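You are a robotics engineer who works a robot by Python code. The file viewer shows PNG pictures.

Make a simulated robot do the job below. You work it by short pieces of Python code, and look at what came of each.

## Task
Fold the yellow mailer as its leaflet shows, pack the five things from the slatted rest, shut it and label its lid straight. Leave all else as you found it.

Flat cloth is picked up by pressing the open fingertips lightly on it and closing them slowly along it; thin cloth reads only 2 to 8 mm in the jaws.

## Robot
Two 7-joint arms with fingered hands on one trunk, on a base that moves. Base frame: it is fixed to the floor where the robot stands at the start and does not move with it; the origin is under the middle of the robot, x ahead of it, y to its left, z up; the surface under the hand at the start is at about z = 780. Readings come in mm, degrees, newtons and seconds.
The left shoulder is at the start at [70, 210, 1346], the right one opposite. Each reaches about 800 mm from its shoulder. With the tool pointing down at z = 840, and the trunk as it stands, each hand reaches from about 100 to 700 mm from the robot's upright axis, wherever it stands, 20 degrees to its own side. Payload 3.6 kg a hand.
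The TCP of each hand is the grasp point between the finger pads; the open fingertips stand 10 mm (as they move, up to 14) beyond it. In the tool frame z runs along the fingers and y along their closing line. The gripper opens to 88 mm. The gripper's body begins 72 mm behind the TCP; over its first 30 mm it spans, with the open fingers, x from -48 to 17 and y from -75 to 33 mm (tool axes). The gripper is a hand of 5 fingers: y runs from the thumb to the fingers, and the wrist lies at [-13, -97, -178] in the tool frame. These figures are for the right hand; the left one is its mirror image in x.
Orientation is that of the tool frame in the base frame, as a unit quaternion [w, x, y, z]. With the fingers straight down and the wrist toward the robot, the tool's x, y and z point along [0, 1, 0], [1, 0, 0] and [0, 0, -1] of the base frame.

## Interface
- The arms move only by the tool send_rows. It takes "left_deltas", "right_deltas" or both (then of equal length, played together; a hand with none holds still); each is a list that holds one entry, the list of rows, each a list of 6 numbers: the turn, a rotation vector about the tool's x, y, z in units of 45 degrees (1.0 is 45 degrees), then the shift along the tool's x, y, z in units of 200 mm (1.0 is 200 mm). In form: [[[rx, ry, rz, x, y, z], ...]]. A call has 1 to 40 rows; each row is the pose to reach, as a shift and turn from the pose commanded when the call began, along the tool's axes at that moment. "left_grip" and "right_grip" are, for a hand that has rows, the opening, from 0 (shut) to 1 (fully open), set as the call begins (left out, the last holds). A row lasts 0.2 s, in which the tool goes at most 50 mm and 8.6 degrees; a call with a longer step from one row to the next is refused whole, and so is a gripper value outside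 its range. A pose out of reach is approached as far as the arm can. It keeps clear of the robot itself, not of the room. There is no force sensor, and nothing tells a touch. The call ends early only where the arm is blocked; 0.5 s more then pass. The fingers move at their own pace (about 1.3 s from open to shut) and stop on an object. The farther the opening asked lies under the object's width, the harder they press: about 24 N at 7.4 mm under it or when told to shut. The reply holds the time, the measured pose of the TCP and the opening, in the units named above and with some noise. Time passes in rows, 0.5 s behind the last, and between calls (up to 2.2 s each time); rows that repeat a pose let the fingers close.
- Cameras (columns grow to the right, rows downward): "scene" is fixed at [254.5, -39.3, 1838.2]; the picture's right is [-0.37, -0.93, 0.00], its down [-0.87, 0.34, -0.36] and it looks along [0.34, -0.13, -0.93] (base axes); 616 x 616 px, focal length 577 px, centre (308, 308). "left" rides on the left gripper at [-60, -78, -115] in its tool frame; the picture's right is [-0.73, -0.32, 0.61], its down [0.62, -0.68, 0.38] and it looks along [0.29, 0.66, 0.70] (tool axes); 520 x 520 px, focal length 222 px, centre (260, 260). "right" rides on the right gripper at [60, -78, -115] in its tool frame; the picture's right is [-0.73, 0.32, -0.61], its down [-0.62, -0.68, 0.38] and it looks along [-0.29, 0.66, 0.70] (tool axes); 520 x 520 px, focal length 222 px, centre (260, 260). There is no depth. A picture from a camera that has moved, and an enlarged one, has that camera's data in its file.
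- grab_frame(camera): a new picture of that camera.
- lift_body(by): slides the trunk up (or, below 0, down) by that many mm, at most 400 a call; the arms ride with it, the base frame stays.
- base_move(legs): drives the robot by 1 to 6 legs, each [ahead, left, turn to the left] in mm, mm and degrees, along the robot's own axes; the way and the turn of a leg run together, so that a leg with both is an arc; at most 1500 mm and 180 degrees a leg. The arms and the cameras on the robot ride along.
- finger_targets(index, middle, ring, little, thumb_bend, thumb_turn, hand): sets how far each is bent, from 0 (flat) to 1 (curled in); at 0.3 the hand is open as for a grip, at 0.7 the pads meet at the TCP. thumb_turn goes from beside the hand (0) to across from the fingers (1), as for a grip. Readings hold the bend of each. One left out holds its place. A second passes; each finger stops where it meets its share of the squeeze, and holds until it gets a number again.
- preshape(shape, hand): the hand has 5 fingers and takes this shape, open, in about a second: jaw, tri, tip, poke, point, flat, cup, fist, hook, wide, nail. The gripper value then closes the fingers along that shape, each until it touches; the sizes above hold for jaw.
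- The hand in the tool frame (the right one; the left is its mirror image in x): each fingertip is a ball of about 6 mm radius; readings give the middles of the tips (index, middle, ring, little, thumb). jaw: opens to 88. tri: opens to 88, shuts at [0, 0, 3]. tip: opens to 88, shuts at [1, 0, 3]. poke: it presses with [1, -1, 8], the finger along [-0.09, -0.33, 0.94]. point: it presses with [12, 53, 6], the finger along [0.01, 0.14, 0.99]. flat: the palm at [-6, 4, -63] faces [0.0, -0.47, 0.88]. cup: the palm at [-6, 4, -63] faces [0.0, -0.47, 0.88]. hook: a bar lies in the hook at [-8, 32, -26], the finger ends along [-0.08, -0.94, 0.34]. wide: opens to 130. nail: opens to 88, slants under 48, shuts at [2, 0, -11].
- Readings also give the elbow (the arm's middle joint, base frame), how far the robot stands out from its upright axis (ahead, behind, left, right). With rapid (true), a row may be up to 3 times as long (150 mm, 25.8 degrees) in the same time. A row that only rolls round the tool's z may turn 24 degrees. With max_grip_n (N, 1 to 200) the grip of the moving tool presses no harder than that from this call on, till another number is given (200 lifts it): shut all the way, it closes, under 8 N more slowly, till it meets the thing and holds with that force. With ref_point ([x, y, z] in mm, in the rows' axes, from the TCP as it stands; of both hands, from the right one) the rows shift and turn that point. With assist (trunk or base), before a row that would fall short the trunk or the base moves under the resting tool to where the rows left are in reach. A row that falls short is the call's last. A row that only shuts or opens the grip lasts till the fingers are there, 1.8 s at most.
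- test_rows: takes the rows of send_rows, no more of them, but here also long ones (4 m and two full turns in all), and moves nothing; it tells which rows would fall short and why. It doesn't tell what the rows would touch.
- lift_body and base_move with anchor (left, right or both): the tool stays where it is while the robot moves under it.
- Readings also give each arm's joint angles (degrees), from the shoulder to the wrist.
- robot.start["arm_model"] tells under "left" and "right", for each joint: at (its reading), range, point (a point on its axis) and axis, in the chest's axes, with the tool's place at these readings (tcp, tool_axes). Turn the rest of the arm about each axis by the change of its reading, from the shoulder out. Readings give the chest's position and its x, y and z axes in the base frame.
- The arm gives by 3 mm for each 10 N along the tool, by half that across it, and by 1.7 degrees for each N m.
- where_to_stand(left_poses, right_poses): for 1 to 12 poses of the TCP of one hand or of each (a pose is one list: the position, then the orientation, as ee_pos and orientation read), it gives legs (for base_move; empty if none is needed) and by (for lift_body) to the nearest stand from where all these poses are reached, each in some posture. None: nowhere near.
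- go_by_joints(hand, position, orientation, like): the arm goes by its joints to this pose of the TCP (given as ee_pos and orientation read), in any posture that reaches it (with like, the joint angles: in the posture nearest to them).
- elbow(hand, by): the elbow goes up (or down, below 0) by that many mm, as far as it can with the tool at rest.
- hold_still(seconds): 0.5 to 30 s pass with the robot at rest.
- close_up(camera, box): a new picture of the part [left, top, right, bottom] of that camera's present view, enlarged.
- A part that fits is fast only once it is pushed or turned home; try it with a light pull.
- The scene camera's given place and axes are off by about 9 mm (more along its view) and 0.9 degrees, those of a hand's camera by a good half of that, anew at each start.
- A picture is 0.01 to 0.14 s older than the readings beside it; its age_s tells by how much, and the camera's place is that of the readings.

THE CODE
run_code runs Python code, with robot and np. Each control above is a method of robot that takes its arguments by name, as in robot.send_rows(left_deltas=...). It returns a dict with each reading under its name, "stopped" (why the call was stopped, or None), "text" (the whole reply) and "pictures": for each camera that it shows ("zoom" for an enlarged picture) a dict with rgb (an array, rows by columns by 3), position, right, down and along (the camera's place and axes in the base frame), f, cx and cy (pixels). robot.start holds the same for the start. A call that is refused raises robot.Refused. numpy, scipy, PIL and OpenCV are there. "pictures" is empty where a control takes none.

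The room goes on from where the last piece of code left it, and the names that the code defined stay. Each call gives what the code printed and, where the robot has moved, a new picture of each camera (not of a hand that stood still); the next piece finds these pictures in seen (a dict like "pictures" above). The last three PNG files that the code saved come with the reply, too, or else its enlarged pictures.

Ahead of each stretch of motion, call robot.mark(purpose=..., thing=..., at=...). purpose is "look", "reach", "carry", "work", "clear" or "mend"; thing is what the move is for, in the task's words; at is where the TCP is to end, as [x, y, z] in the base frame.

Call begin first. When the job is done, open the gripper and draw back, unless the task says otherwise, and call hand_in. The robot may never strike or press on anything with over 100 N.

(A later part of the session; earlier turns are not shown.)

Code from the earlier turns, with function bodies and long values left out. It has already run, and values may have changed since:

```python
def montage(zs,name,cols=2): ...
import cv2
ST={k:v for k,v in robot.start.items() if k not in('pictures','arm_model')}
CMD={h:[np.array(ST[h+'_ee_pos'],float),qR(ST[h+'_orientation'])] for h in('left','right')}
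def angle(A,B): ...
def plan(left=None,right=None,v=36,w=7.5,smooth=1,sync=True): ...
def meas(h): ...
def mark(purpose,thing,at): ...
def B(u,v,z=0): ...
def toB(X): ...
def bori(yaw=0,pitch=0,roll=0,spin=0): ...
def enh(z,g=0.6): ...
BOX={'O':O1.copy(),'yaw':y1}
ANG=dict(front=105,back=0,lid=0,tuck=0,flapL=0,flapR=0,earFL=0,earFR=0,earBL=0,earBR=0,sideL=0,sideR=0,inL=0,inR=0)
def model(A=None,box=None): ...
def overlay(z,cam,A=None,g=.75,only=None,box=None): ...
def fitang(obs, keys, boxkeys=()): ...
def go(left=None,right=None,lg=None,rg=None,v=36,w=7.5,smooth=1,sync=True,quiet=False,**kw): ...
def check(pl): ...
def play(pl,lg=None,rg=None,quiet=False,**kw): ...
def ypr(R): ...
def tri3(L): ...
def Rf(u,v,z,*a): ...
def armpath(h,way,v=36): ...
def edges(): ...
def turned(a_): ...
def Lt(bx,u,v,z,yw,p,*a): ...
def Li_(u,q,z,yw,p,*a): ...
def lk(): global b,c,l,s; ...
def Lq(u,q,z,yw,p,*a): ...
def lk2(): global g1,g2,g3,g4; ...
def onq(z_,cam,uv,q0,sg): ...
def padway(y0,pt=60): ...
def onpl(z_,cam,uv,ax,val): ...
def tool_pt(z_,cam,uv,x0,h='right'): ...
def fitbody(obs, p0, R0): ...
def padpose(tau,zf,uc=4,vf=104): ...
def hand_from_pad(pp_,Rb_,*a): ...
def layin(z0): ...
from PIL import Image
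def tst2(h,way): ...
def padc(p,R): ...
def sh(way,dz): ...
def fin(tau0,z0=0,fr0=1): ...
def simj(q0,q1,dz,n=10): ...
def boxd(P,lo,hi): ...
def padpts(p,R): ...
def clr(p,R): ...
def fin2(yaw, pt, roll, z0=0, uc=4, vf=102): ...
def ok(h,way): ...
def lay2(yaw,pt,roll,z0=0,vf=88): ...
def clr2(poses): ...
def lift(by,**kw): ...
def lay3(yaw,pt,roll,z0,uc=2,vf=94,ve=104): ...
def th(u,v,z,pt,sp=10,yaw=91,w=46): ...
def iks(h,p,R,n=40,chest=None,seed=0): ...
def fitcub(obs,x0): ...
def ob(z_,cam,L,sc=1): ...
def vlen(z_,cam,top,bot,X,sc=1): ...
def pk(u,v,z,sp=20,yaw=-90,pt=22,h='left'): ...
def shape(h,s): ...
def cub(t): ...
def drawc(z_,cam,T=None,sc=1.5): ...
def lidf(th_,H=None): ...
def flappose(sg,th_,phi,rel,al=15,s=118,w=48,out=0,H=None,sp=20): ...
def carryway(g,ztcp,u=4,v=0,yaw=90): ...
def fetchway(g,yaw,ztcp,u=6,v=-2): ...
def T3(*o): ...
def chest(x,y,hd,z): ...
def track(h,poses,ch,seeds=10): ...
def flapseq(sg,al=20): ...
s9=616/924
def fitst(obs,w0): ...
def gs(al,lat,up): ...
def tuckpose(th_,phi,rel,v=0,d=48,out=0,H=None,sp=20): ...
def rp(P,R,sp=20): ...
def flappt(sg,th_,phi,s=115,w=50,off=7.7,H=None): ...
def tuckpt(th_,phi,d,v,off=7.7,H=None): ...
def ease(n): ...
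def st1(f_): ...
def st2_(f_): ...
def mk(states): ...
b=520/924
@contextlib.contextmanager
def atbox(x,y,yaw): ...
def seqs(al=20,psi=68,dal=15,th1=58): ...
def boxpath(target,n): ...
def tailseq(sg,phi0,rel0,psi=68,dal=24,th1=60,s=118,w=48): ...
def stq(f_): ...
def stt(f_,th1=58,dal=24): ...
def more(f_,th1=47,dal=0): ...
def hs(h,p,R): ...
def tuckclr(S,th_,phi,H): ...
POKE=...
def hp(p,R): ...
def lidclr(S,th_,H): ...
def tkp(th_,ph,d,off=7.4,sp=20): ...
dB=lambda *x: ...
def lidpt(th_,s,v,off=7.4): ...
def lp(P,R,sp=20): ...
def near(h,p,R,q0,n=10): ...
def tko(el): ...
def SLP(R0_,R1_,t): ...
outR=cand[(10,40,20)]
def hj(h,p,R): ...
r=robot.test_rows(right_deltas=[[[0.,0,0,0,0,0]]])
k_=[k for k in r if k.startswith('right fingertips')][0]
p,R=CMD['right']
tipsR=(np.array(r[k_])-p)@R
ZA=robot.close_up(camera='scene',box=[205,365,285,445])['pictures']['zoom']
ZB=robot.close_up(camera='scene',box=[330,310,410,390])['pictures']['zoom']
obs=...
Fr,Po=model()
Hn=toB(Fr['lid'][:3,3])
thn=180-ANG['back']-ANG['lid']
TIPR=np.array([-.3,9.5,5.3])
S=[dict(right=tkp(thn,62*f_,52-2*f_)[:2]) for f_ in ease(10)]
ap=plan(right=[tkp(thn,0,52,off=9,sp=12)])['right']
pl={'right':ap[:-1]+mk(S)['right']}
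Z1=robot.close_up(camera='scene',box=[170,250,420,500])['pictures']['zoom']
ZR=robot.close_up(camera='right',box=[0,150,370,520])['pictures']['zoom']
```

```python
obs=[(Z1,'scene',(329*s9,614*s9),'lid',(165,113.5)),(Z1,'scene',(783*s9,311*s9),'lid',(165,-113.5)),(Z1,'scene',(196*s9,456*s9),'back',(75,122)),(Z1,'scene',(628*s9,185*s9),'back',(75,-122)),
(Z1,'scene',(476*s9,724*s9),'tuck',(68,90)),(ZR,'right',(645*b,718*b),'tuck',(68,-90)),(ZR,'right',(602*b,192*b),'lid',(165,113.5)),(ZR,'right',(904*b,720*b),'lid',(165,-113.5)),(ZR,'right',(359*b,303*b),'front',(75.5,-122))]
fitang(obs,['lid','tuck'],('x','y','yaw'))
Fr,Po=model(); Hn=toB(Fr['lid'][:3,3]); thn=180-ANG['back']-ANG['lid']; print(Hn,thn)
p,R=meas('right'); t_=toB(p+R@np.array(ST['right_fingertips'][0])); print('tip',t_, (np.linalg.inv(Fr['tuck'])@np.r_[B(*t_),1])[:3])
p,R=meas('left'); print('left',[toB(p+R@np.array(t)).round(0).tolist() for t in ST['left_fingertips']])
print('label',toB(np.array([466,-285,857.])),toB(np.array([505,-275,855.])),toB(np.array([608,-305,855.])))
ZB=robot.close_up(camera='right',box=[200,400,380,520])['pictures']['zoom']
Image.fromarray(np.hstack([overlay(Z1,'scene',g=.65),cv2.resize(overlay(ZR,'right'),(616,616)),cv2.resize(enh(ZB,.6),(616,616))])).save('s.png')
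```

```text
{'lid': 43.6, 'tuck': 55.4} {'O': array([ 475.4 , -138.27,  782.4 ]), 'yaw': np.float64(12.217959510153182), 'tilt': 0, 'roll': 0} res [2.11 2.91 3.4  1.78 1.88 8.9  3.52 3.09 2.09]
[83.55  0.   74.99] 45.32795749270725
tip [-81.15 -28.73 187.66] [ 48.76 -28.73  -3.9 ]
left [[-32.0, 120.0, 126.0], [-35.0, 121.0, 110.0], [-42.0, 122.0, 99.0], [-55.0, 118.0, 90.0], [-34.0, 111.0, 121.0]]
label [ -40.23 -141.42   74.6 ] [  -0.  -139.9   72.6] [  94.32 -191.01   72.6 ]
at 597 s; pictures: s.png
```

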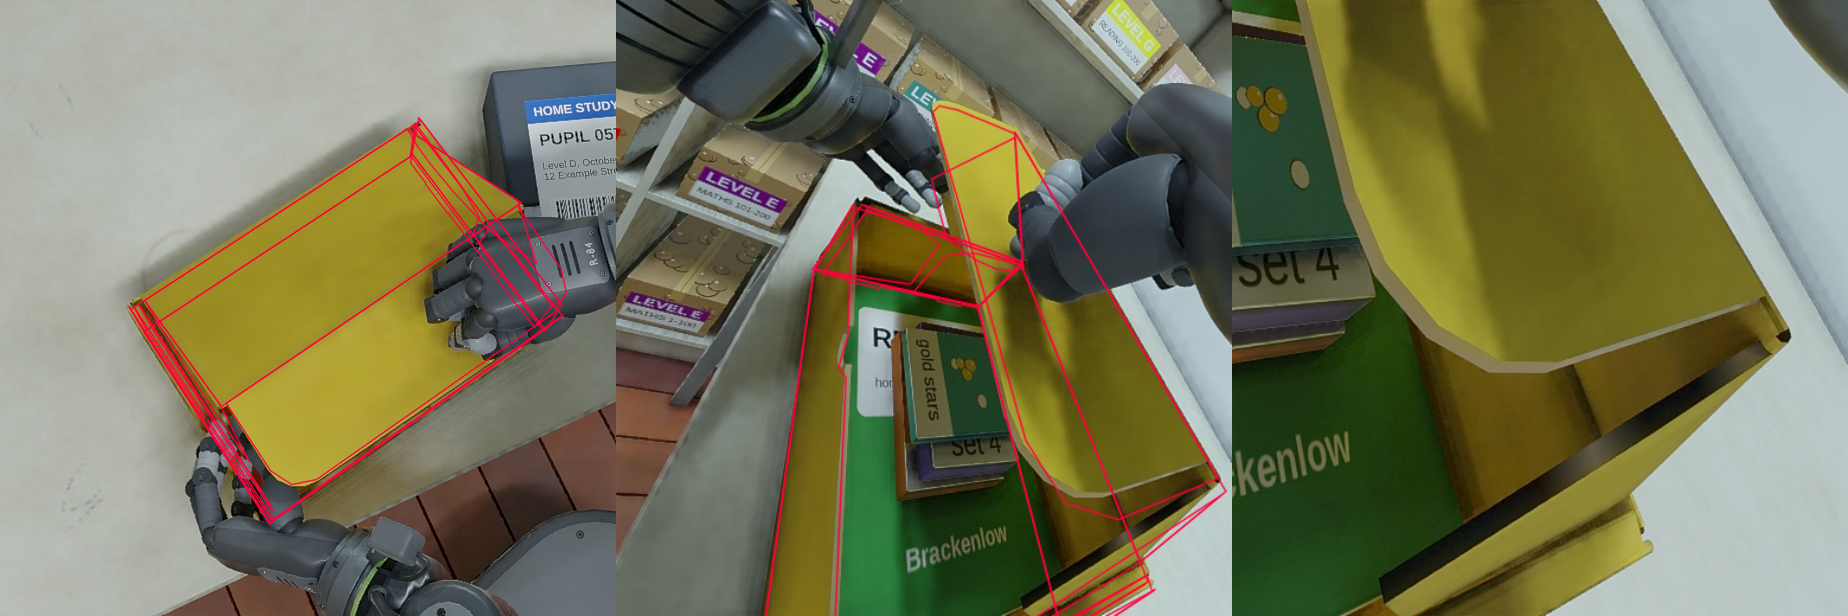

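```python
TIPR=np.array([2.3,-3,1.3]); POKE[0]=(tuple(TIPR),6); POKE[1]=((4,3,-13),7); POKE[2]=((6,17,-30),8); POKE[9]=((10,-14,-24),9); POKE[10]=((5,-32,-42),12)
d_=dB(6,28,0)
mark('mend','yellow mailer',CMD['left'][0]+d_)
go(left=[(CMD['left'][0]+d_,CMD['left'][1],8)],right=[(CMD['right'][0]+d_,CMD['right'][1],8)])
BOX['O']=BOX['O']+d_
pL,RL=CMD['left']; Rv=bori(10,35,-25); Rl=bori(-75,22,-16)
outL=[(pL+dB(-3,2,2),RL,2),(pL+dB(-36,16,6),SLP(RL,Rv,.05),14),(pL+dB(-40,80,36),SLP(RL,Rv,.4),30),(pL+dB(5,82,95),Rv,40),lp(lidpt(thn,135,75,off=40),SLP(Rv,Rl,.85)),lp(lidpt(thn,138,48,off=28),Rl)]
SRf=hp(*meas('right'))
for p,R in plan(left=outL,w=8)['left'][::2]:
    S=hj('left',p,R); print(toB(p).round(0),'tuck',tuckclr(S,thn,ANG['tuck'],Hn),'lid',lidclr(S,thn,Hn),'right',round(min(np.linalg.norm(c_-d2)-r_-q_ for c_,r_ in S for d2,q_ in SRf)))
print(ok('left',outL)); print([(q.round(0).tolist(),el.round(0).tolist()) for q,e,a_,el,w_ in armpath('left',outL)[::5]])
Z1=robot.close_up(camera='scene',box=[160,240,410,490])['pictures']['zoom']
Image.fromarray(cv2.resize(overlay(Z1,'scene',g=.65),(924,924),interpolation=cv2.INTER_CUBIC)).save('s.png')
```

```text
left at [416.7  -2.5 904.7] err [-0.26 -2.32  0.58] 0.5 deg w 0.0 q [-25.   8. -26. 110. -75. -44. 170.] elbow [ -44.  -40. 1014.]
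right at [ 404.8 -151.   972.6] err [ 0.22 -0.54  1.13] 0.2 deg w 0.0 q [  -2.   38.  -38.  128. -133.   32.  162.] elbow [ 263. -594. 1050.]
t 598.3 chest [66.5, -254.6, 1301.8]
[-35. 120. 122.] tuck (15, 3) lid (42, 0) right 96
[-42. 124. 124.] tuck (17, 3) lid (46, 0) right 102
[-67. 135. 128.] tuck (32, 2) lid (63, 0) right 125
[-72. 167. 143.] tuck (52, 0) lid (69, 0) right 154
[-72. 198. 159.] tuck (73, 0) lid (84, 0) right 183
[-59. 200. 178.] tuck (71, 0) lid (77, 0) right 184
[-44. 201. 196.] tuck (74, 0) lid (74, 0) right 185
[-30. 200. 214.] tuck (79, 0) lid (76, 0) right 189
[-20. 176. 213.] tuck (59, 0) lid (55, 0) right 186
[-10. 148. 210.] tuck (36, 0) lid (32, 0) right 159
[ -1. 120. 206.] tuck (20, 0) lid (14, 0) right 134
[  9.  92. 202.] tuck (22, 1) lid (15, 0) right 113
[  7.  61. 196.] tuck (25, 1) lid (13, 0) right 87
OK
[([-28.0, 0.0, -19.0, 110.0, -77.0, -36.0, 166.0], [-47.0, -78.0, 1018.0]), ([-39.0, -10.0, -5.0, 117.0, -82.0, -13.0, 156.0], [-74.0, -140.0, 1049.0]), ([-37.0, 25.0, -6.0, 124.0, -58.0, -18.0, 128.0], [-111.0, 42.0, 1061.0]), ([-22.0, 60.0, -19.0, 130.0, -39.0, -28.0, 107.0], [-49.0, 202.0, 1140.0]), ([31.0, 70.0, -67.0, 117.0, -17.0, -0.0, 91.0], [52.0, 255.0, 1196.0]), ([72.0, 51.0, -104.0, 96.0, -25.0, 31.0, 100.0], [188.0, 239.0, 1231.0])]
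at 598 s; pictures: scene, right, left, s.png
```

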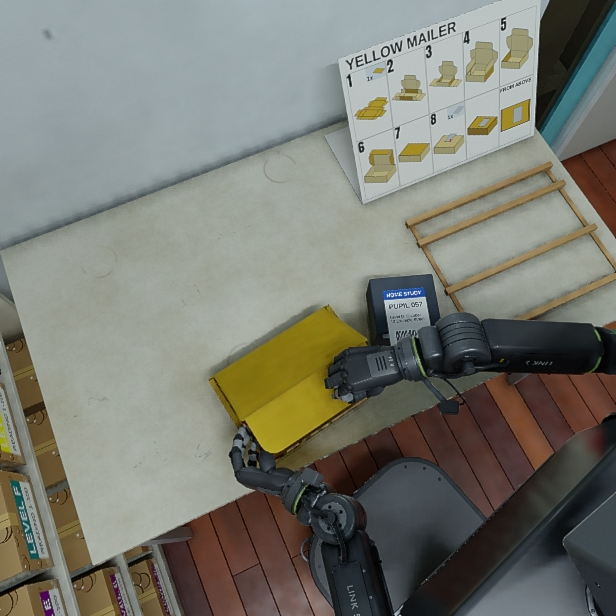

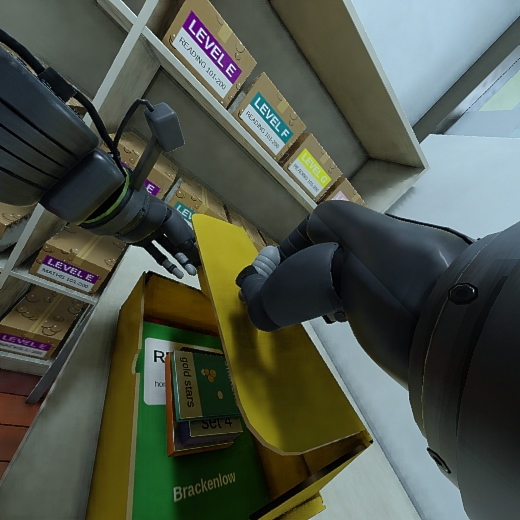

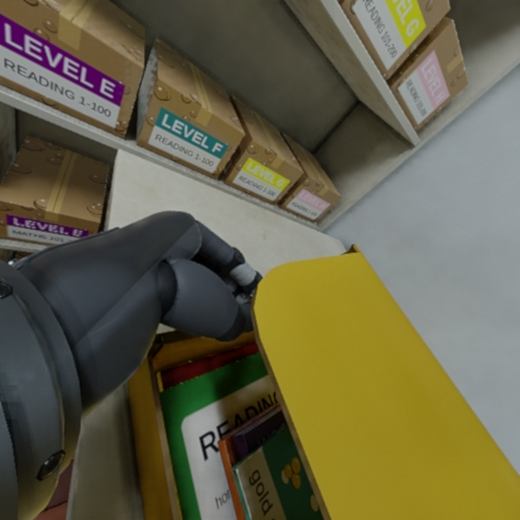

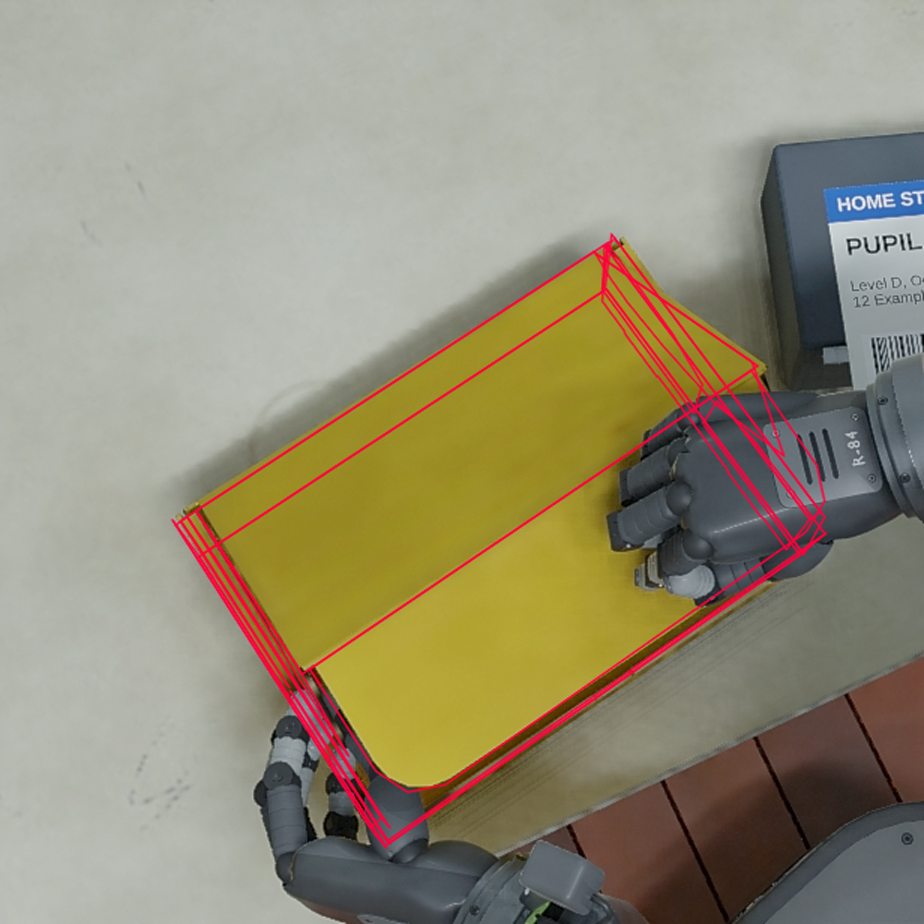

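```python
TIPL=np.array([-2.5,-.9,1.9])
def lp(P,R,sp=20): return (B(*P)-R@TIPL,R,sp)
Rl=bori(-78,26,-16)
outL[-2]=lp(lidpt(thn,135,80,off=42),SLP(Rv,Rl,.85),40); outL[-1]=lp(lidpt(thn,138,48,off=30),Rl,26)
mark('reach','yellow mailer (lid)',lp(lidpt(thn,138,45),Rl)[0])
go(left=outL,lg=.24,max_grip_n=200,w=8)
shape('left','poke')
Z1=robot.close_up(camera='scene',box=[160,240,410,490])['pictures']['zoom']
ZR=robot.close_up(camera='right',box=[40,180,380,520])['pictures']['zoom']
ZL=robot.close_up(camera='left',box=[120,120,520,520])['pictures']['zoom']
Image.fromarray(np.hstack([cv2.resize(overlay(Z1,'scene',g=.65),(924,924),interpolation=cv2.INTER_CUBIC),cv2.resize(overlay(ZR,'right'),(924,924),interpolation=cv2.INTER_CUBIC)])).save('s.png')
```

```text
left at [475.3 -60.7 976.6] err [-0.36 -0.56 -1.43] 0.4 deg w 20.8 q [ 57.  44. -81.  87. -44.  50. 107.] elbow [ 200.  211. 1174.]
t 605.9 chest [66.1, -253.9, 1300.7]
left poke None 0.1 [[-1.0, 5.1, 4.3], [7.6, -3.4, -35.4], [21.0, -4.8, -41.5], [30.6, -7.1, -47.3], [-10.3, 1.0, -32.6]]
at 608 s; pictures: scene, left, s.png
```

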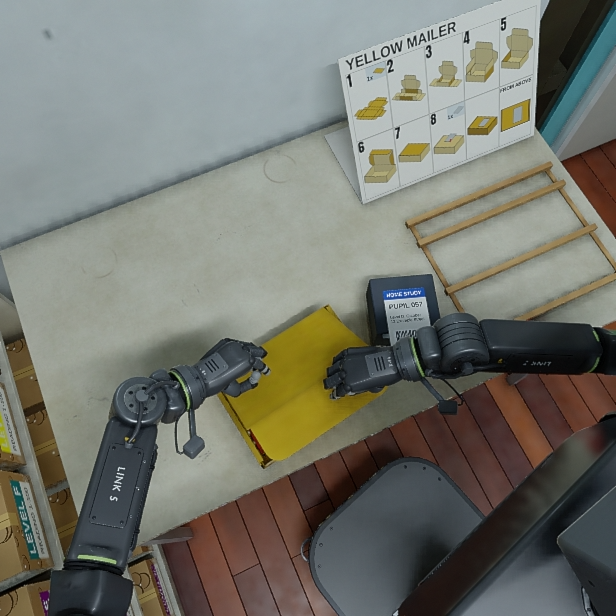

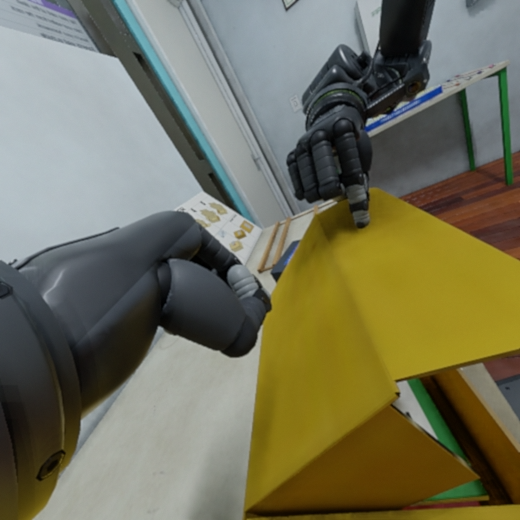

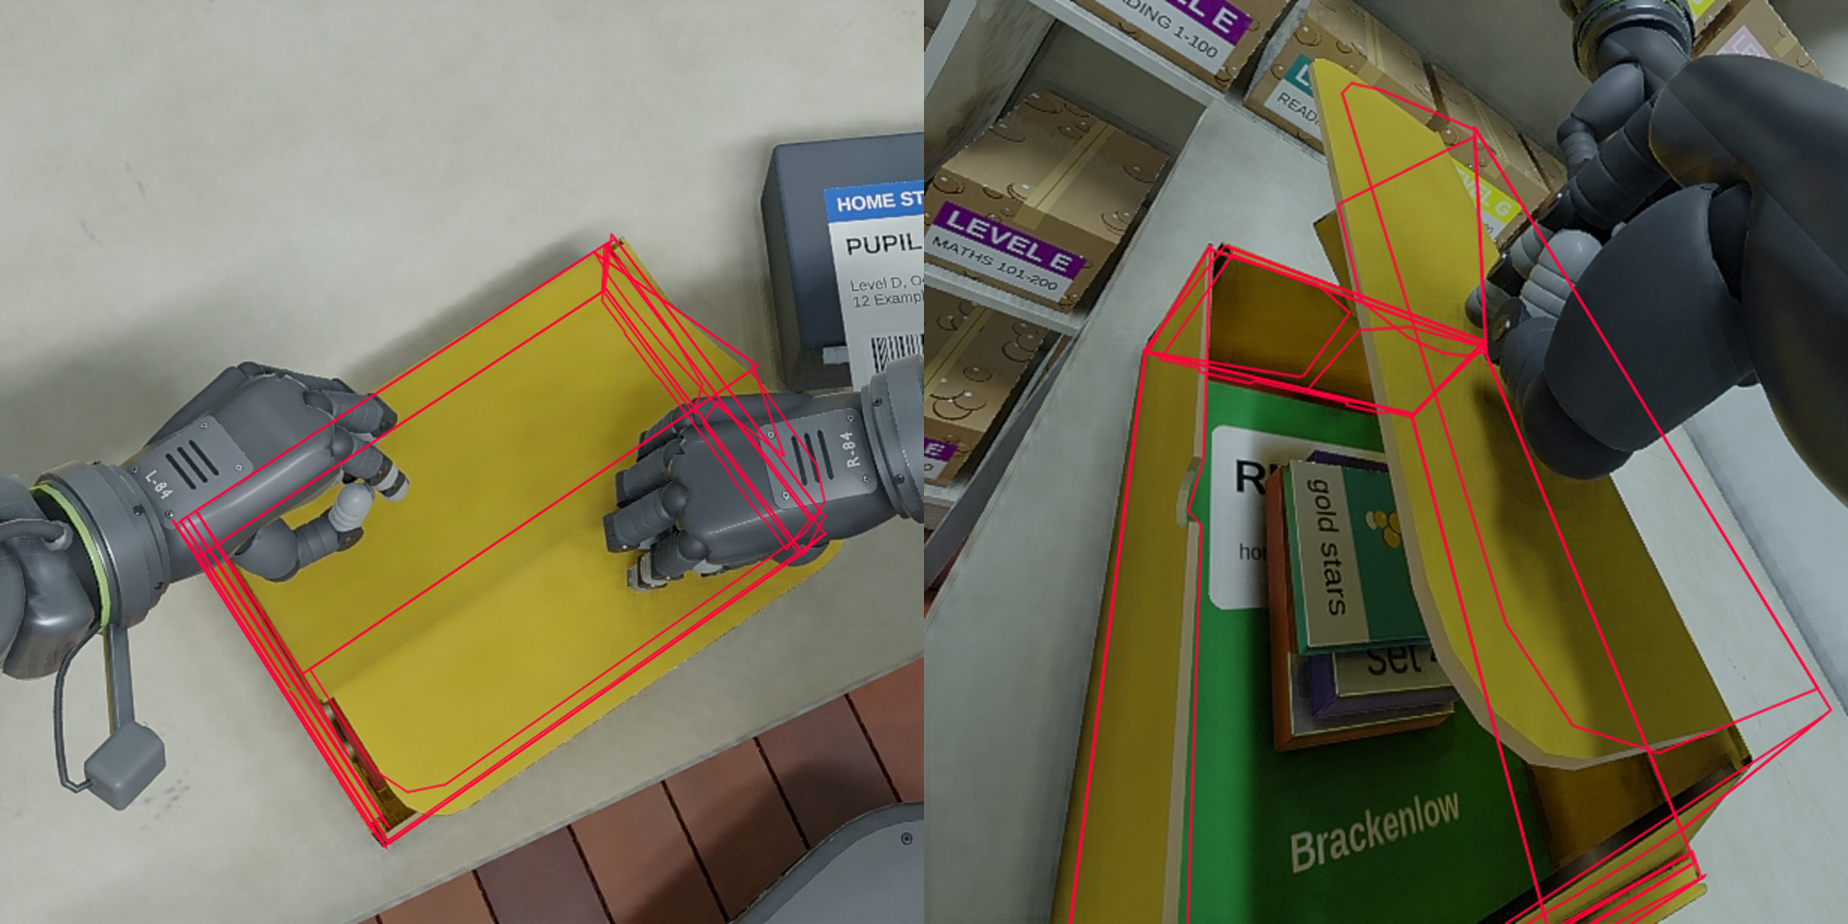

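```python
ANG.update(lid=52,tuck=30)
obs=[(Z1,'scene',(322*s9,703*s9),'lid',(165,113.5)),(Z1,'scene',(622*s9,240*s9),'back',(75,-122)),(Z1,'scene',(388*s9,845*s9),'front',(75.5,-122)),
(Z1,'scene',(452*s9,812*s9),'tuck',(68,90)),(ZR,'right',((1752-924)*b,765*b),'lid',(165,-113.5)),(ZR,'right',((1215-924)*b,245*b),'front',(75.5,-122)),(ZR,'right',((1313-924)*b,68*b),'tuck',(68,90)),(ZR,'right',((1313-924)*b,222*b),'flapL',(66.5,-136)),
(seen['left'],'left',(397,394),'lid',(165,113.5)),(seen['left'],'left',(480,478),'flapL',(66.5,-136)),(seen['left'],'left',(316,211),'lid',(165,-113.5))]
fitang(obs,['lid','tuck','flapL'],('x','y','yaw'))
Fr,Po=model(); Hn=toB(Fr['lid'][:3,3]); thn=180-ANG['back']-ANG['lid']; print(Hn,thn)
p,R=meas('right'); t_=toB(p+R@np.array(ST['right_fingertips'][0])); print('tip',t_, (np.linalg.inv(Fr['tuck'])@np.r_[B(*t_),1])[:3],ST['right_fingertips'][0],p-CMD['right'][0])
print(np.array([toB(x) for x in Po['flapL']]).round(1))
Image.fromarray(np.hstack([overlay(Z1,'scene',g=.65),cv2.resize(overlay(ZR,'right'),(616,616)),cv2.resize(overlay(ZL,'left'),(616,616))])).save('s.png')
```

```text
{'lid': 48.8, 'tuck': 39.0, 'flapL': 89.3} {'O': array([ 472.63, -112.51,  782.4 ]), 'yaw': np.float64(10.742503922528513), 'tilt': 0, 'roll': 0} res [1.74 4.01 1.52 3.57 0.61 1.83 1.26 1.04 2.62 1.63 2.99]
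[83.55  0.   74.99] 40.12516112804028
tip [-73.44 -22.   186.87] [ 30.93 -22.    -4.96] [1.7, 1.6, 3.1] [ 1.12 -0.64 -0.47]
[[ 82.  113.5  76.3]
 [ 71.5 113.7  66.9]
 [ 57.  113.8  62.1]
 [ 27.9 114.   61.7]
 [-13.6 114.3  69.9]
 [-63.3 114.3 111.8]
 [-38.8 113.5 178.1]]
at 608 s; pictures: s.png
```

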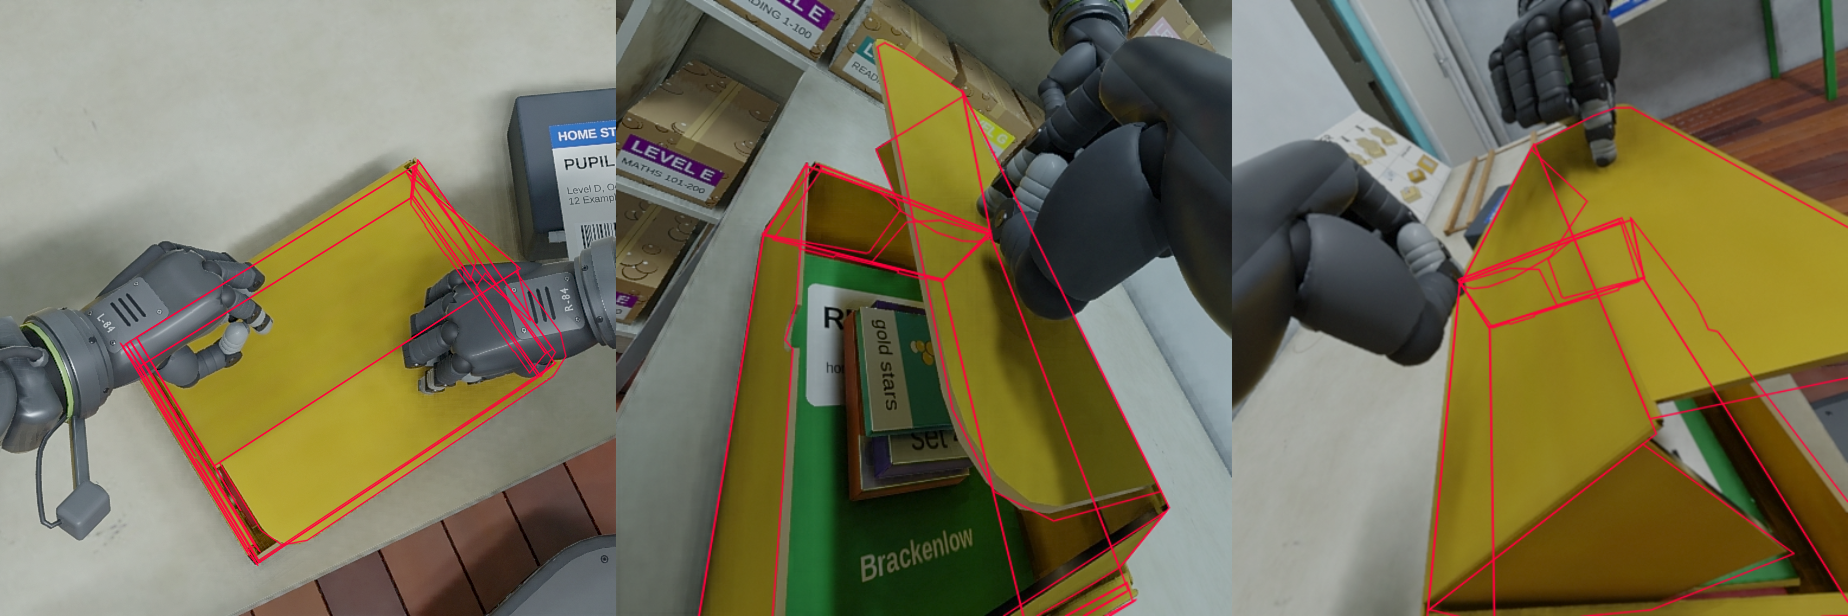

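```python
POKEL=POKE+[((-13,-97,-178),45)]
def hpl(p,R): return [(toB(p+R@(np.array(c_,float)*[-1,1,1])),r_) for c_,r_ in [((2.5,-.9,1.9),6)]+POKEL[1:]]
FLP=np.array([toB(x) for x in Po['flapL']]); E0,E1=FLP[4],FLP[5]
from matplotlib.path import Path as MP
def flapd(c_):
    P2=FLP[:,[0,2]]; x=c_[[0,2]]
    if MP(P2).contains_point(x): dd=0
    else: dd=min(np.linalg.norm(x-(a_+np.clip((x-a_)@(b_-a_)/((b_-a_)@(b_-a_)),0,1)*(b_-a_))) for a_,b_ in zip(P2,np.roll(P2,-1,0)))
    return np.hypot(dd,max(0,abs(c_[1]-114.5)-1.2))
def propat(R,u=-59,v=108.5):
    for z in np.arange(80,112,.5):
        S=hpl(*lp((u,v,z),R)[:2]); link=[(S[0][0]*(1-t)+S[1][0]*t,6+t) for t in np.linspace(0,1,5)]+[(S[1][0]*(1-t)+S[2][0]*t,7+t) for t in(.3,.6)]
        if min(flapd(c_)-r_ for c_,r_ in link)<=0: break
    wall=min(boxd(c_[None],(-92,117,0),(86,126,78))-r_ for c_,r_ in link+S); fl_=min(flapd(c_)-r_ for c_,r_ in S[2:]); low=min(c_[2]-r_ for c_,r_ in S)
    tk=min(tuckclr(S,thn,ph,Hn)[0] for ph in(60,90,105,116)); d=S[0][0]-S[1][0]
    return z,round(wall,1),round(fl_,1),round(low),tk,round(np.degrees(np.arctan2(-d[2],-d[1])))
for ypr_ in[(-85,65,0),(-60,55,-25),(-45,45,-35),(-30,35,-45),(-20,25,-52),(0,10,-55),(-45,55,-45),(-70,62,-30)]:
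    R=bori(*ypr_); o=propat(R); print(ypr_,o,round(angle(R,CMD['left'][1])))
Image.new('RGB',(8,8)).save('s.png')
```

```text
Traceback (most recent call last):
  File "code320", line 4, in <module>
    from matplotlib.path import Path as MP
ModuleNotFoundError: No module named 'matplotlib'
at 608 s; pictures: none, as the robot has not moved
```

```python
def flapd(c_):
    dd=max(0,-cv2.pointPolygonTest(FLP[:,[0,2]].astype(np.float32),(float(c_[0]),float(c_[2])),True))
    return np.hypot(dd,max(0,abs(c_[1]-114.5)-1.2))
def propat(R,u=-59,v=108.5):
    for z in np.arange(80,112,.5):
        S=hpl(*lp((u,v,z),R)[:2]); link=[(S[0][0]*(1-t)+S[1][0]*t,6+t) for t in np.linspace(0,1,5)]+[(S[1][0]*(1-t)+S[2][0]*t,7+t) for t in(.3,.6)]
        if min(flapd(c_)-r_ for c_,r_ in link)<=0: break
    wall=min(boxd(c_[None],(-92,117,0),(86,126,78))-r_ for c_,r_ in link+S); fl_=min(flapd(c_)-r_ for c_,r_ in S[2:]); low=min(c_[2]-r_ for c_,r_ in S)
    tk=min(tuckclr(S,thn,ph,Hn)[0] for ph in(60,90,105,116)); d=S[0][0]-S[1][0]
    return float(z),round(float(wall),1),round(float(fl_),1),round(low),tk,round(np.degrees(np.arctan2(-d[2],-d[1])))
for ypr_ in[(-85,65,0),(-60,55,-25),(-45,45,-35),(-30,35,-45),(-20,25,-52),(0,10,-55),(-45,55,-45),(-70,62,-30),(-30,30,-55),(-45,40,-50)]:
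    R=bori(*ypr_); o=propat(R); print(ypr_,o,round(angle(R,CMD['left'][1])))
Image.new('RGB',(8,8)).save('s.png')
```

```text
(-85, 65, 0) (93.5, 9.1, 2.0, 37, 8, 40) 40
(-60, 55, -25) (84.5, 4.7, -0.9, 51, 16, 47) 31
(-45, 45, -35) (80.0, 1.6, -0.6, 65, 25, 51) 32
(-30, 35, -45) (80.0, 1.5, 2.0, 74, 27, 50) 41
(-20, 25, -52) (81.5, 2.3, 4.1, 70, 29, 47) 52
(0, 10, -55) (89.0, 7.9, 7.2, 73, 25, 42) 74
(-45, 55, -45) (90.5, 9.1, 2.6, 33, 19, 40) 38
(-70, 62, -30) (89.0, 7.9, -1.4, 29, 16, 40) 37
(-30, 30, -55) (80.5, 1.5, 2.4, 66, 30, 45) 44
(-45, 40, -50) (80.0, 0.8, -3.3, 53, 30, 47) 34
at 608 s; pictures: s.png
```

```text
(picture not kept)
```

```python
RPp=bori(-8,14,-62); o=propat(RPp,u=-58); print(o); zc=o[0]
Lw=[lp((-2,105,205),SLP(CMD['left'][1],RPp,.2),26),lp((-30,158,165),SLP(CMD['left'][1],RPp,.6),34),lp((-60,145,112),RPp,30),lp((-61,122,zc+1),RPp,14),lp((-60,108.5,zc-2),RPp,8),lp((-58,108.5,zc+1),RPp,4)]
TIPR=np.array([2.,0,2.5])
for p,R in plan(left=Lw,w=8)['left'][::2]:
    S=hpl(p,R); print(S[0][0].round(0),'lid',lidclr(S,thn,Hn),'flap %.0f'%min(flapd(c_)-r_ for c_,r_ in S),'tuck',tuckclr(S,thn,30,Hn))
Rw=[tkp(thn,31,33,off=13,sp=6),tkp(thn,31,55,off=12,sp=8),tkp(thn,31,56,off=8,sp=4)]
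print(ok('left',Lw),ok('right',Rw+[tkp(thn,ph,d) for ph,d in[(50,55),(70,54),(90,52),(112,50)]]+[tkp(30,107,46),tkp(17,105,43)]))
print([(q.round(0).tolist(),el.round(0).tolist()) for q,e,a_,el,w_ in armpath('left',Lw)[::4]])
Image.new('RGB',(8,8)).save('s.png')
```

```text
(89.0, 7.9, 9.3, 68, 25, 37)
[  7.  63. 197.] lid (37, 0) flap 49 tuck (45, 0)
[ -4. 109. 201.] lid (33, 0) flap 34 tuck (36, 0)
[-21. 140. 178.] lid (22, 0) flap 21 tuck (31, 0)
[-38. 155. 152.] lid (38, 0) flap 33 tuck (47, 0)
[-55. 147. 120.] lid (53, 2) flap 25 tuck (62, 2)
[-61. 130.  98.] lid (54, 2) flap 11 tuck (67, 2)
[-60. 113.  88.] lid (50, 12) flap 5 tuck (63, 12)
[-58. 108.  90.] lid (45, 12) flap -1 tuck (58, 12)
OK OK
[([56.0, 45.0, -80.0, 87.0, -42.0, 51.0, 107.0], [193.0, 216.0, 1173.0]), ([43.0, 57.0, -74.0, 88.0, -25.0, 48.0, 107.0], [119.0, 239.0, 1168.0]), ([25.0, 60.0, -68.0, 89.0, -5.0, 38.0, 102.0], [67.0, 232.0, 1144.0]), ([17.0, 54.0, -65.0, 87.0, 1.0, 33.0, 97.0], [59.0, 209.0, 1111.0])]
at 608 s; pictures: scene, s.png
```

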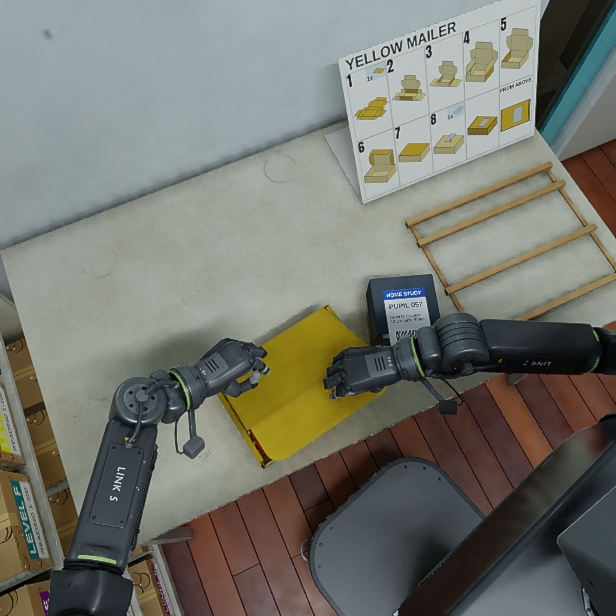

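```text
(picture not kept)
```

```python
mark('work','yellow mailer (lid tuck)',Lw[-1][0])
pl=plan(left=Lw,w=8); n=len(pl['left']); rr=plan(right=Rw)['right']; pl['right']=[tuple(CMD['right'])]*(n-len(rr))+rr
check(pl); play(pl)
Z1=robot.close_up(camera='scene',box=[160,240,410,490])['pictures']['zoom']
ZR=robot.close_up(camera='right',box=[40,160,380,500])['pictures']['zoom']
ZL=robot.close_up(camera='left',box=[170,150,470,450])['pictures']['zoom']
ANG['tuck']=31
print(ST['left_fingertips'][0],ST['right_fingertips'][0])
Image.fromarray(np.hstack([overlay(Z1,'scene',g=.65),cv2.resize(overlay(ZR,'right'),(616,616)),cv2.resize(overlay(ZL,'left',g=.6),(616,616))])).save('s.png')
```

```text
left at [395.2 -14.3 870.6] err [-1.27 -0.48 -0.74] 0.4 deg w 0.1 q [ 16.  53. -65.  88.   1.  31.  97.] elbow [  63.  211. 1107.]
right at [ 385.  -148.1  981.6] err [ 1.95  1.66 -0.84] 0.1 deg w 0.0 q [  -6.   32.  -31.  130. -125.   44.  154.] elbow [ 238. -574. 1033.]
t 611.2 chest [66.3, -252.7, 1301.8]
[-1.8, -0.3, 3.3] [1.0, 3.4, 3.5]
at 611 s; pictures: scene, right, left, s.png
```

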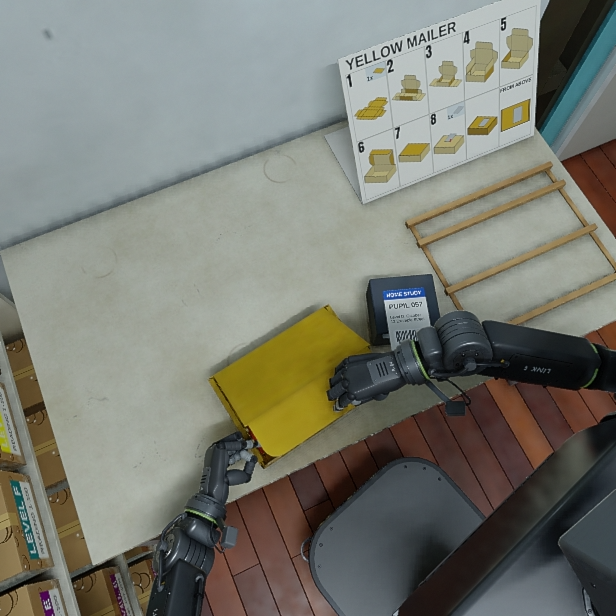

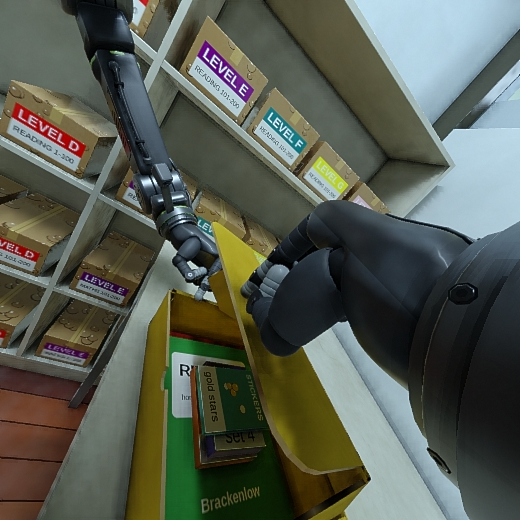

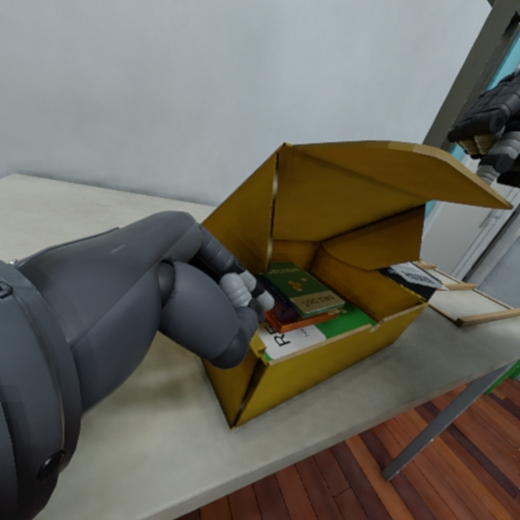

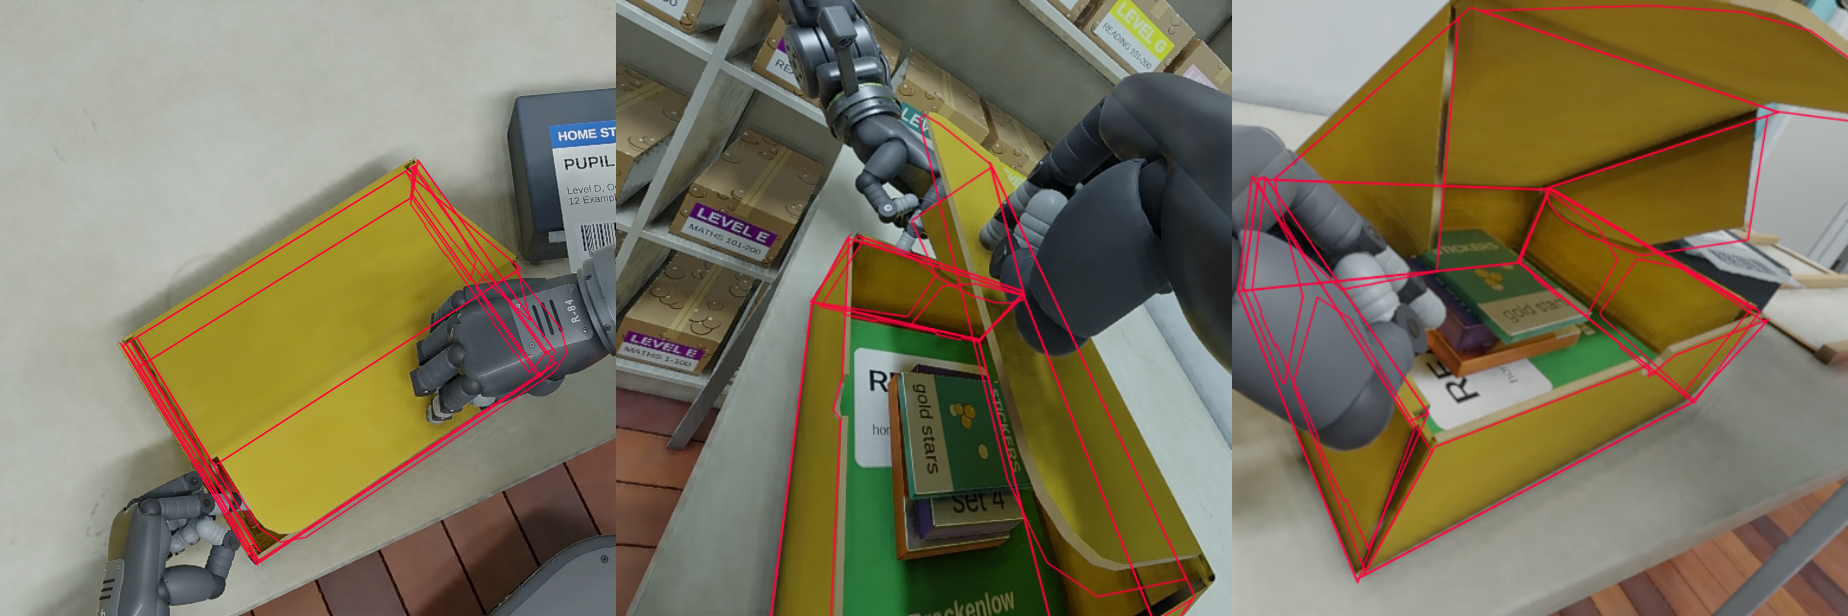

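```python
obs=[(seen['left'],'left',(286,144),'lid',(165,113.5)),(seen['left'],'left',(268,269),'flapL',(66.5,-136)),(seen['left'],'left',(425,205),'lid',(165,-113.5)),(seen['left'],'left',(419,260),'flapR',(66.5,136)),(seen['left'],'left',(231,429),'floor',(-86,124,-2)),
(seen['right'],'right',(370,480),'lid',(165,-113.5)),(seen['right'],'right',(211,224),'tuck',(68,90)),(seen['right'],'right',(170,290),'front',(75.5,-122)),(Z1,'scene',(414,160),'back',(75,-122)),(Z1,'scene',(258,562),'front',(75.5,-122)),(Z1,'scene',(519,259),'lid',(165,-113.5))]
fitang(obs,['lid','tuck','flapL'],('x','y','yaw'))
Fr,Po=model(); Hn=toB(Fr['lid'][:3,3]); thn=180-ANG['back']-ANG['lid']; print(Hn,thn)
FLP=np.array([toB(x) for x in Po['flapL']]); o=propat(RPp,u=-55,v=105.5); print(o, toB(meas('left')[0]+meas('left')[1]@TIPL))
p,R=meas('right'); print((np.linalg.inv(Fr['tuck'])@np.r_[p+R@np.array(ST['right_fingertips'][0]),1])[:3])
Image.new('RGB',(8,8)).save('s.png')
```

```text
{'lid': 47.2, 'tuck': 32.8, 'flapL': 88.3} {'O': array([ 475.3 , -111.86,  782.4 ]), 'yaw': np.float64(11.294064910069308), 'tilt': 0, 'roll': 0} res [1.65 3.2  7.6  2.31 1.82 1.57 2.85 1.52 2.58 2.32 2.59]
[83.55 -0.   74.99] 41.66495968667066
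(83.5, 2.3, 6.1, 62, 31, 37) [-61.06 108.72  89.25]
[ 56.87 -13.03  -4.59]
at 611 s; pictures: s.png
```

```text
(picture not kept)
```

```python
VT=-14; TIPR=np.array([1.3,2.5,3.2])
S=[dict(right=tkp(thn,34+79*f_,56-5*f_,off=6.3)[:2]) for f_ in ease(13)]
pl=mk(S); l_=plan(left=[lp((-57,106,89),RPp,3)])['left']; pl['right']=[tuple(CMD['right'])]+pl['right']; pl['left']=l_+[l_[-1]]*(len(pl['right'])-len(l_))
check(pl); play(pl)
Z1=robot.close_up(camera='scene',box=[160,240,410,490])['pictures']['zoom']
ZR=robot.close_up(camera='right',box=[40,120,440,520])['pictures']['zoom']
ZL=robot.close_up(camera='left',box=[170,120,490,440])['pictures']['zoom']
ANG['tuck']=112
print(ST['left_fingertips'][0],ST['right_fingertips'][0])
Image.fromarray(np.hstack([overlay(Z1,'scene',g=.65),cv2.resize(overlay(ZR,'right'),(616,616)),cv2.resize(overlay(ZL,'left',g=.6),(616,616))])).save('s.png')
```

```text
right at [ 413.5 -140.6  921.7] err [-1.93  0.99  0.77] 0.2 deg w 0.0 q [ -26.   14.  -32.  112. -139.   -8.  129.] elbow [ 112. -520. 1021.]
left at [399.1 -15.9 870.3] err [-0.6   0.27 -0.04] 0.4 deg w 0.1 q [ 17.  52. -65.  87.   1.  31.  97.] elbow [  65.  204. 1104.]
t 614.7 chest [63.6, -252.2, 1302.0]
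[-2.2, 0.6, 3.1] [2.0, 2.8, 2.6]
at 615 s; pictures: scene, right, left, s.png
```

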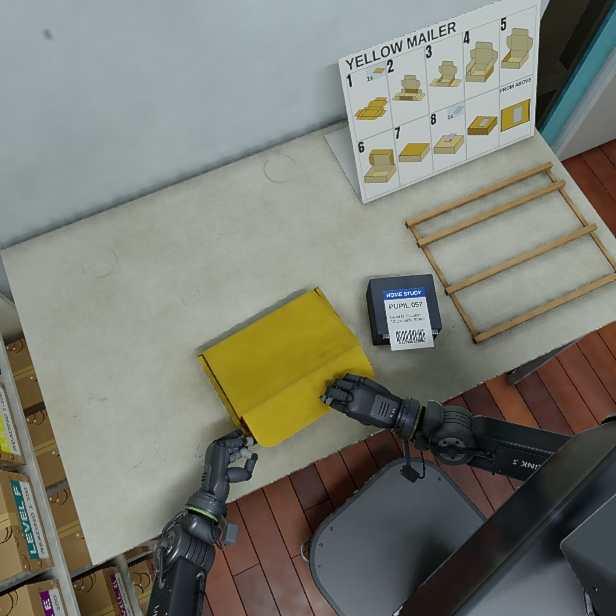

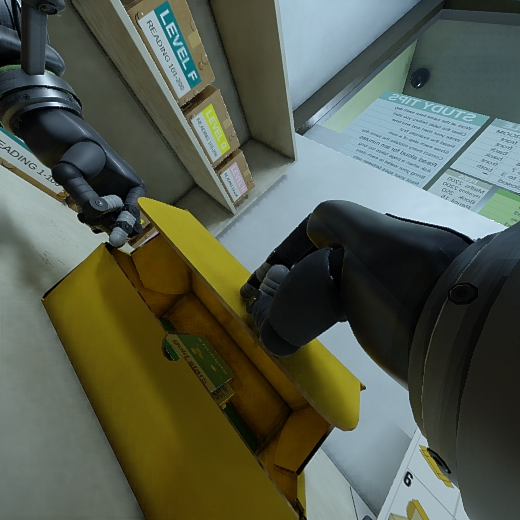

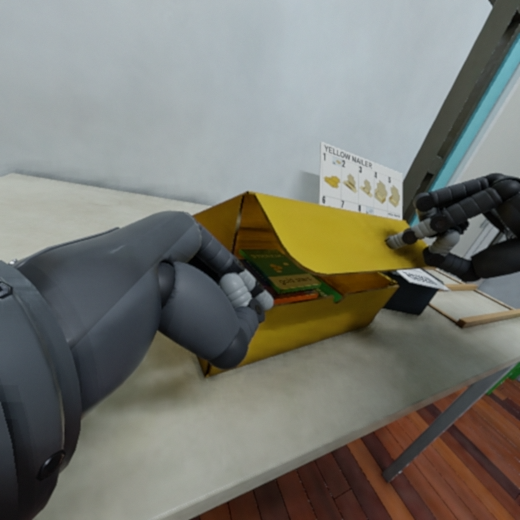

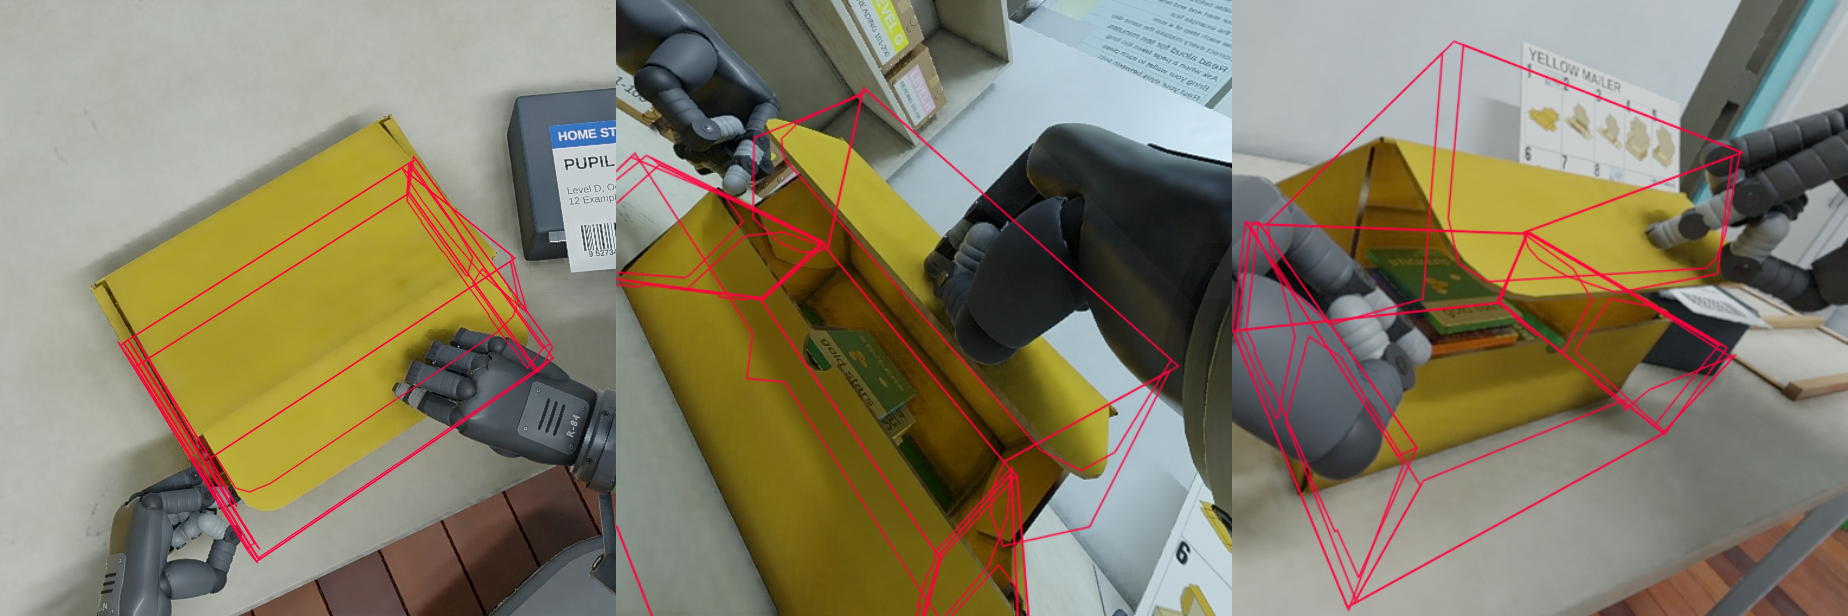

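```python
ANG.update(lid=60,tuck=60); BOX['O']=BOX['O']+dB(45,0,0)
obs=[(seen['left'],'left',(247,192),'lid',(165,113.5)),(seen['left'],'left',(206,376),'floor',(-86,124,-2)),(seen['left'],'left',(313,273),'tuck',(68,90)),(seen['left'],'left',(398,284),'front',(75.5,122)),
(seen['right'],'right',(364,387),'lid',(165,-113.5)),(seen['right'],'right',(141,198),'tuck',(68,90)),(seen['right'],'right',(106,243),'front',(75.5,-122)),(seen['right'],'right',(42,299),'floor',(-86,124,-2)),
(Z1,'scene',(389,116),'back',(75,-122)),(Z1,'scene',(97,284),'back',(75,122)),(Z1,'scene',(497,256),'lid',(165,-113.5)),(Z1,'scene',(200,438),'lid',(165,113.5)),(Z1,'scene',(279,509),'tuck',(68,90))]
fitang(obs,['lid','tuck'],('x','y','yaw'))
Fr,Po=model(); Hn=toB(Fr['lid'][:3,3]); thn=180-ANG['back']-ANG['lid']; print(Hn,thn)
p,R=meas('right'); tR=p+R@np.array(ST['right_fingertips'][0]); print(toB(tR),(np.linalg.inv(Fr['tuck'])@np.r_[tR,1])[:3],ypr(CMD['right'][1]))
print('left',toB(meas('left')[0]+meas('left')[1]@TIPL))
Image.fromarray(np.hstack([overlay(Z1,'scene',g=.65),cv2.resize(overlay(ZR,'right'),(616,616)),cv2.resize(overlay(ZL,'left',g=.6),(616,616))])).save('s.png')
```

```text
{'lid': 61.6, 'tuck': 46.9} {'O': array([ 518.11, -104.89,  782.4 ]), 'yaw': np.float64(8.85126000367331), 'tilt': 0, 'roll': 0} res [1.01 2.77 5.77 3.36 1.88 4.17 1.41 2.92 2.18 1.18 1.41 4.42 0.51]
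[83.55 -0.   74.99] 27.28727995142645
[-107.18  -15.23  139.64] [ 45.23 -15.23  -4.45] [ 48.1  51.6 -12.4]
left [-105.4   103.54   88.95]
at 615 s; pictures: s.png
```

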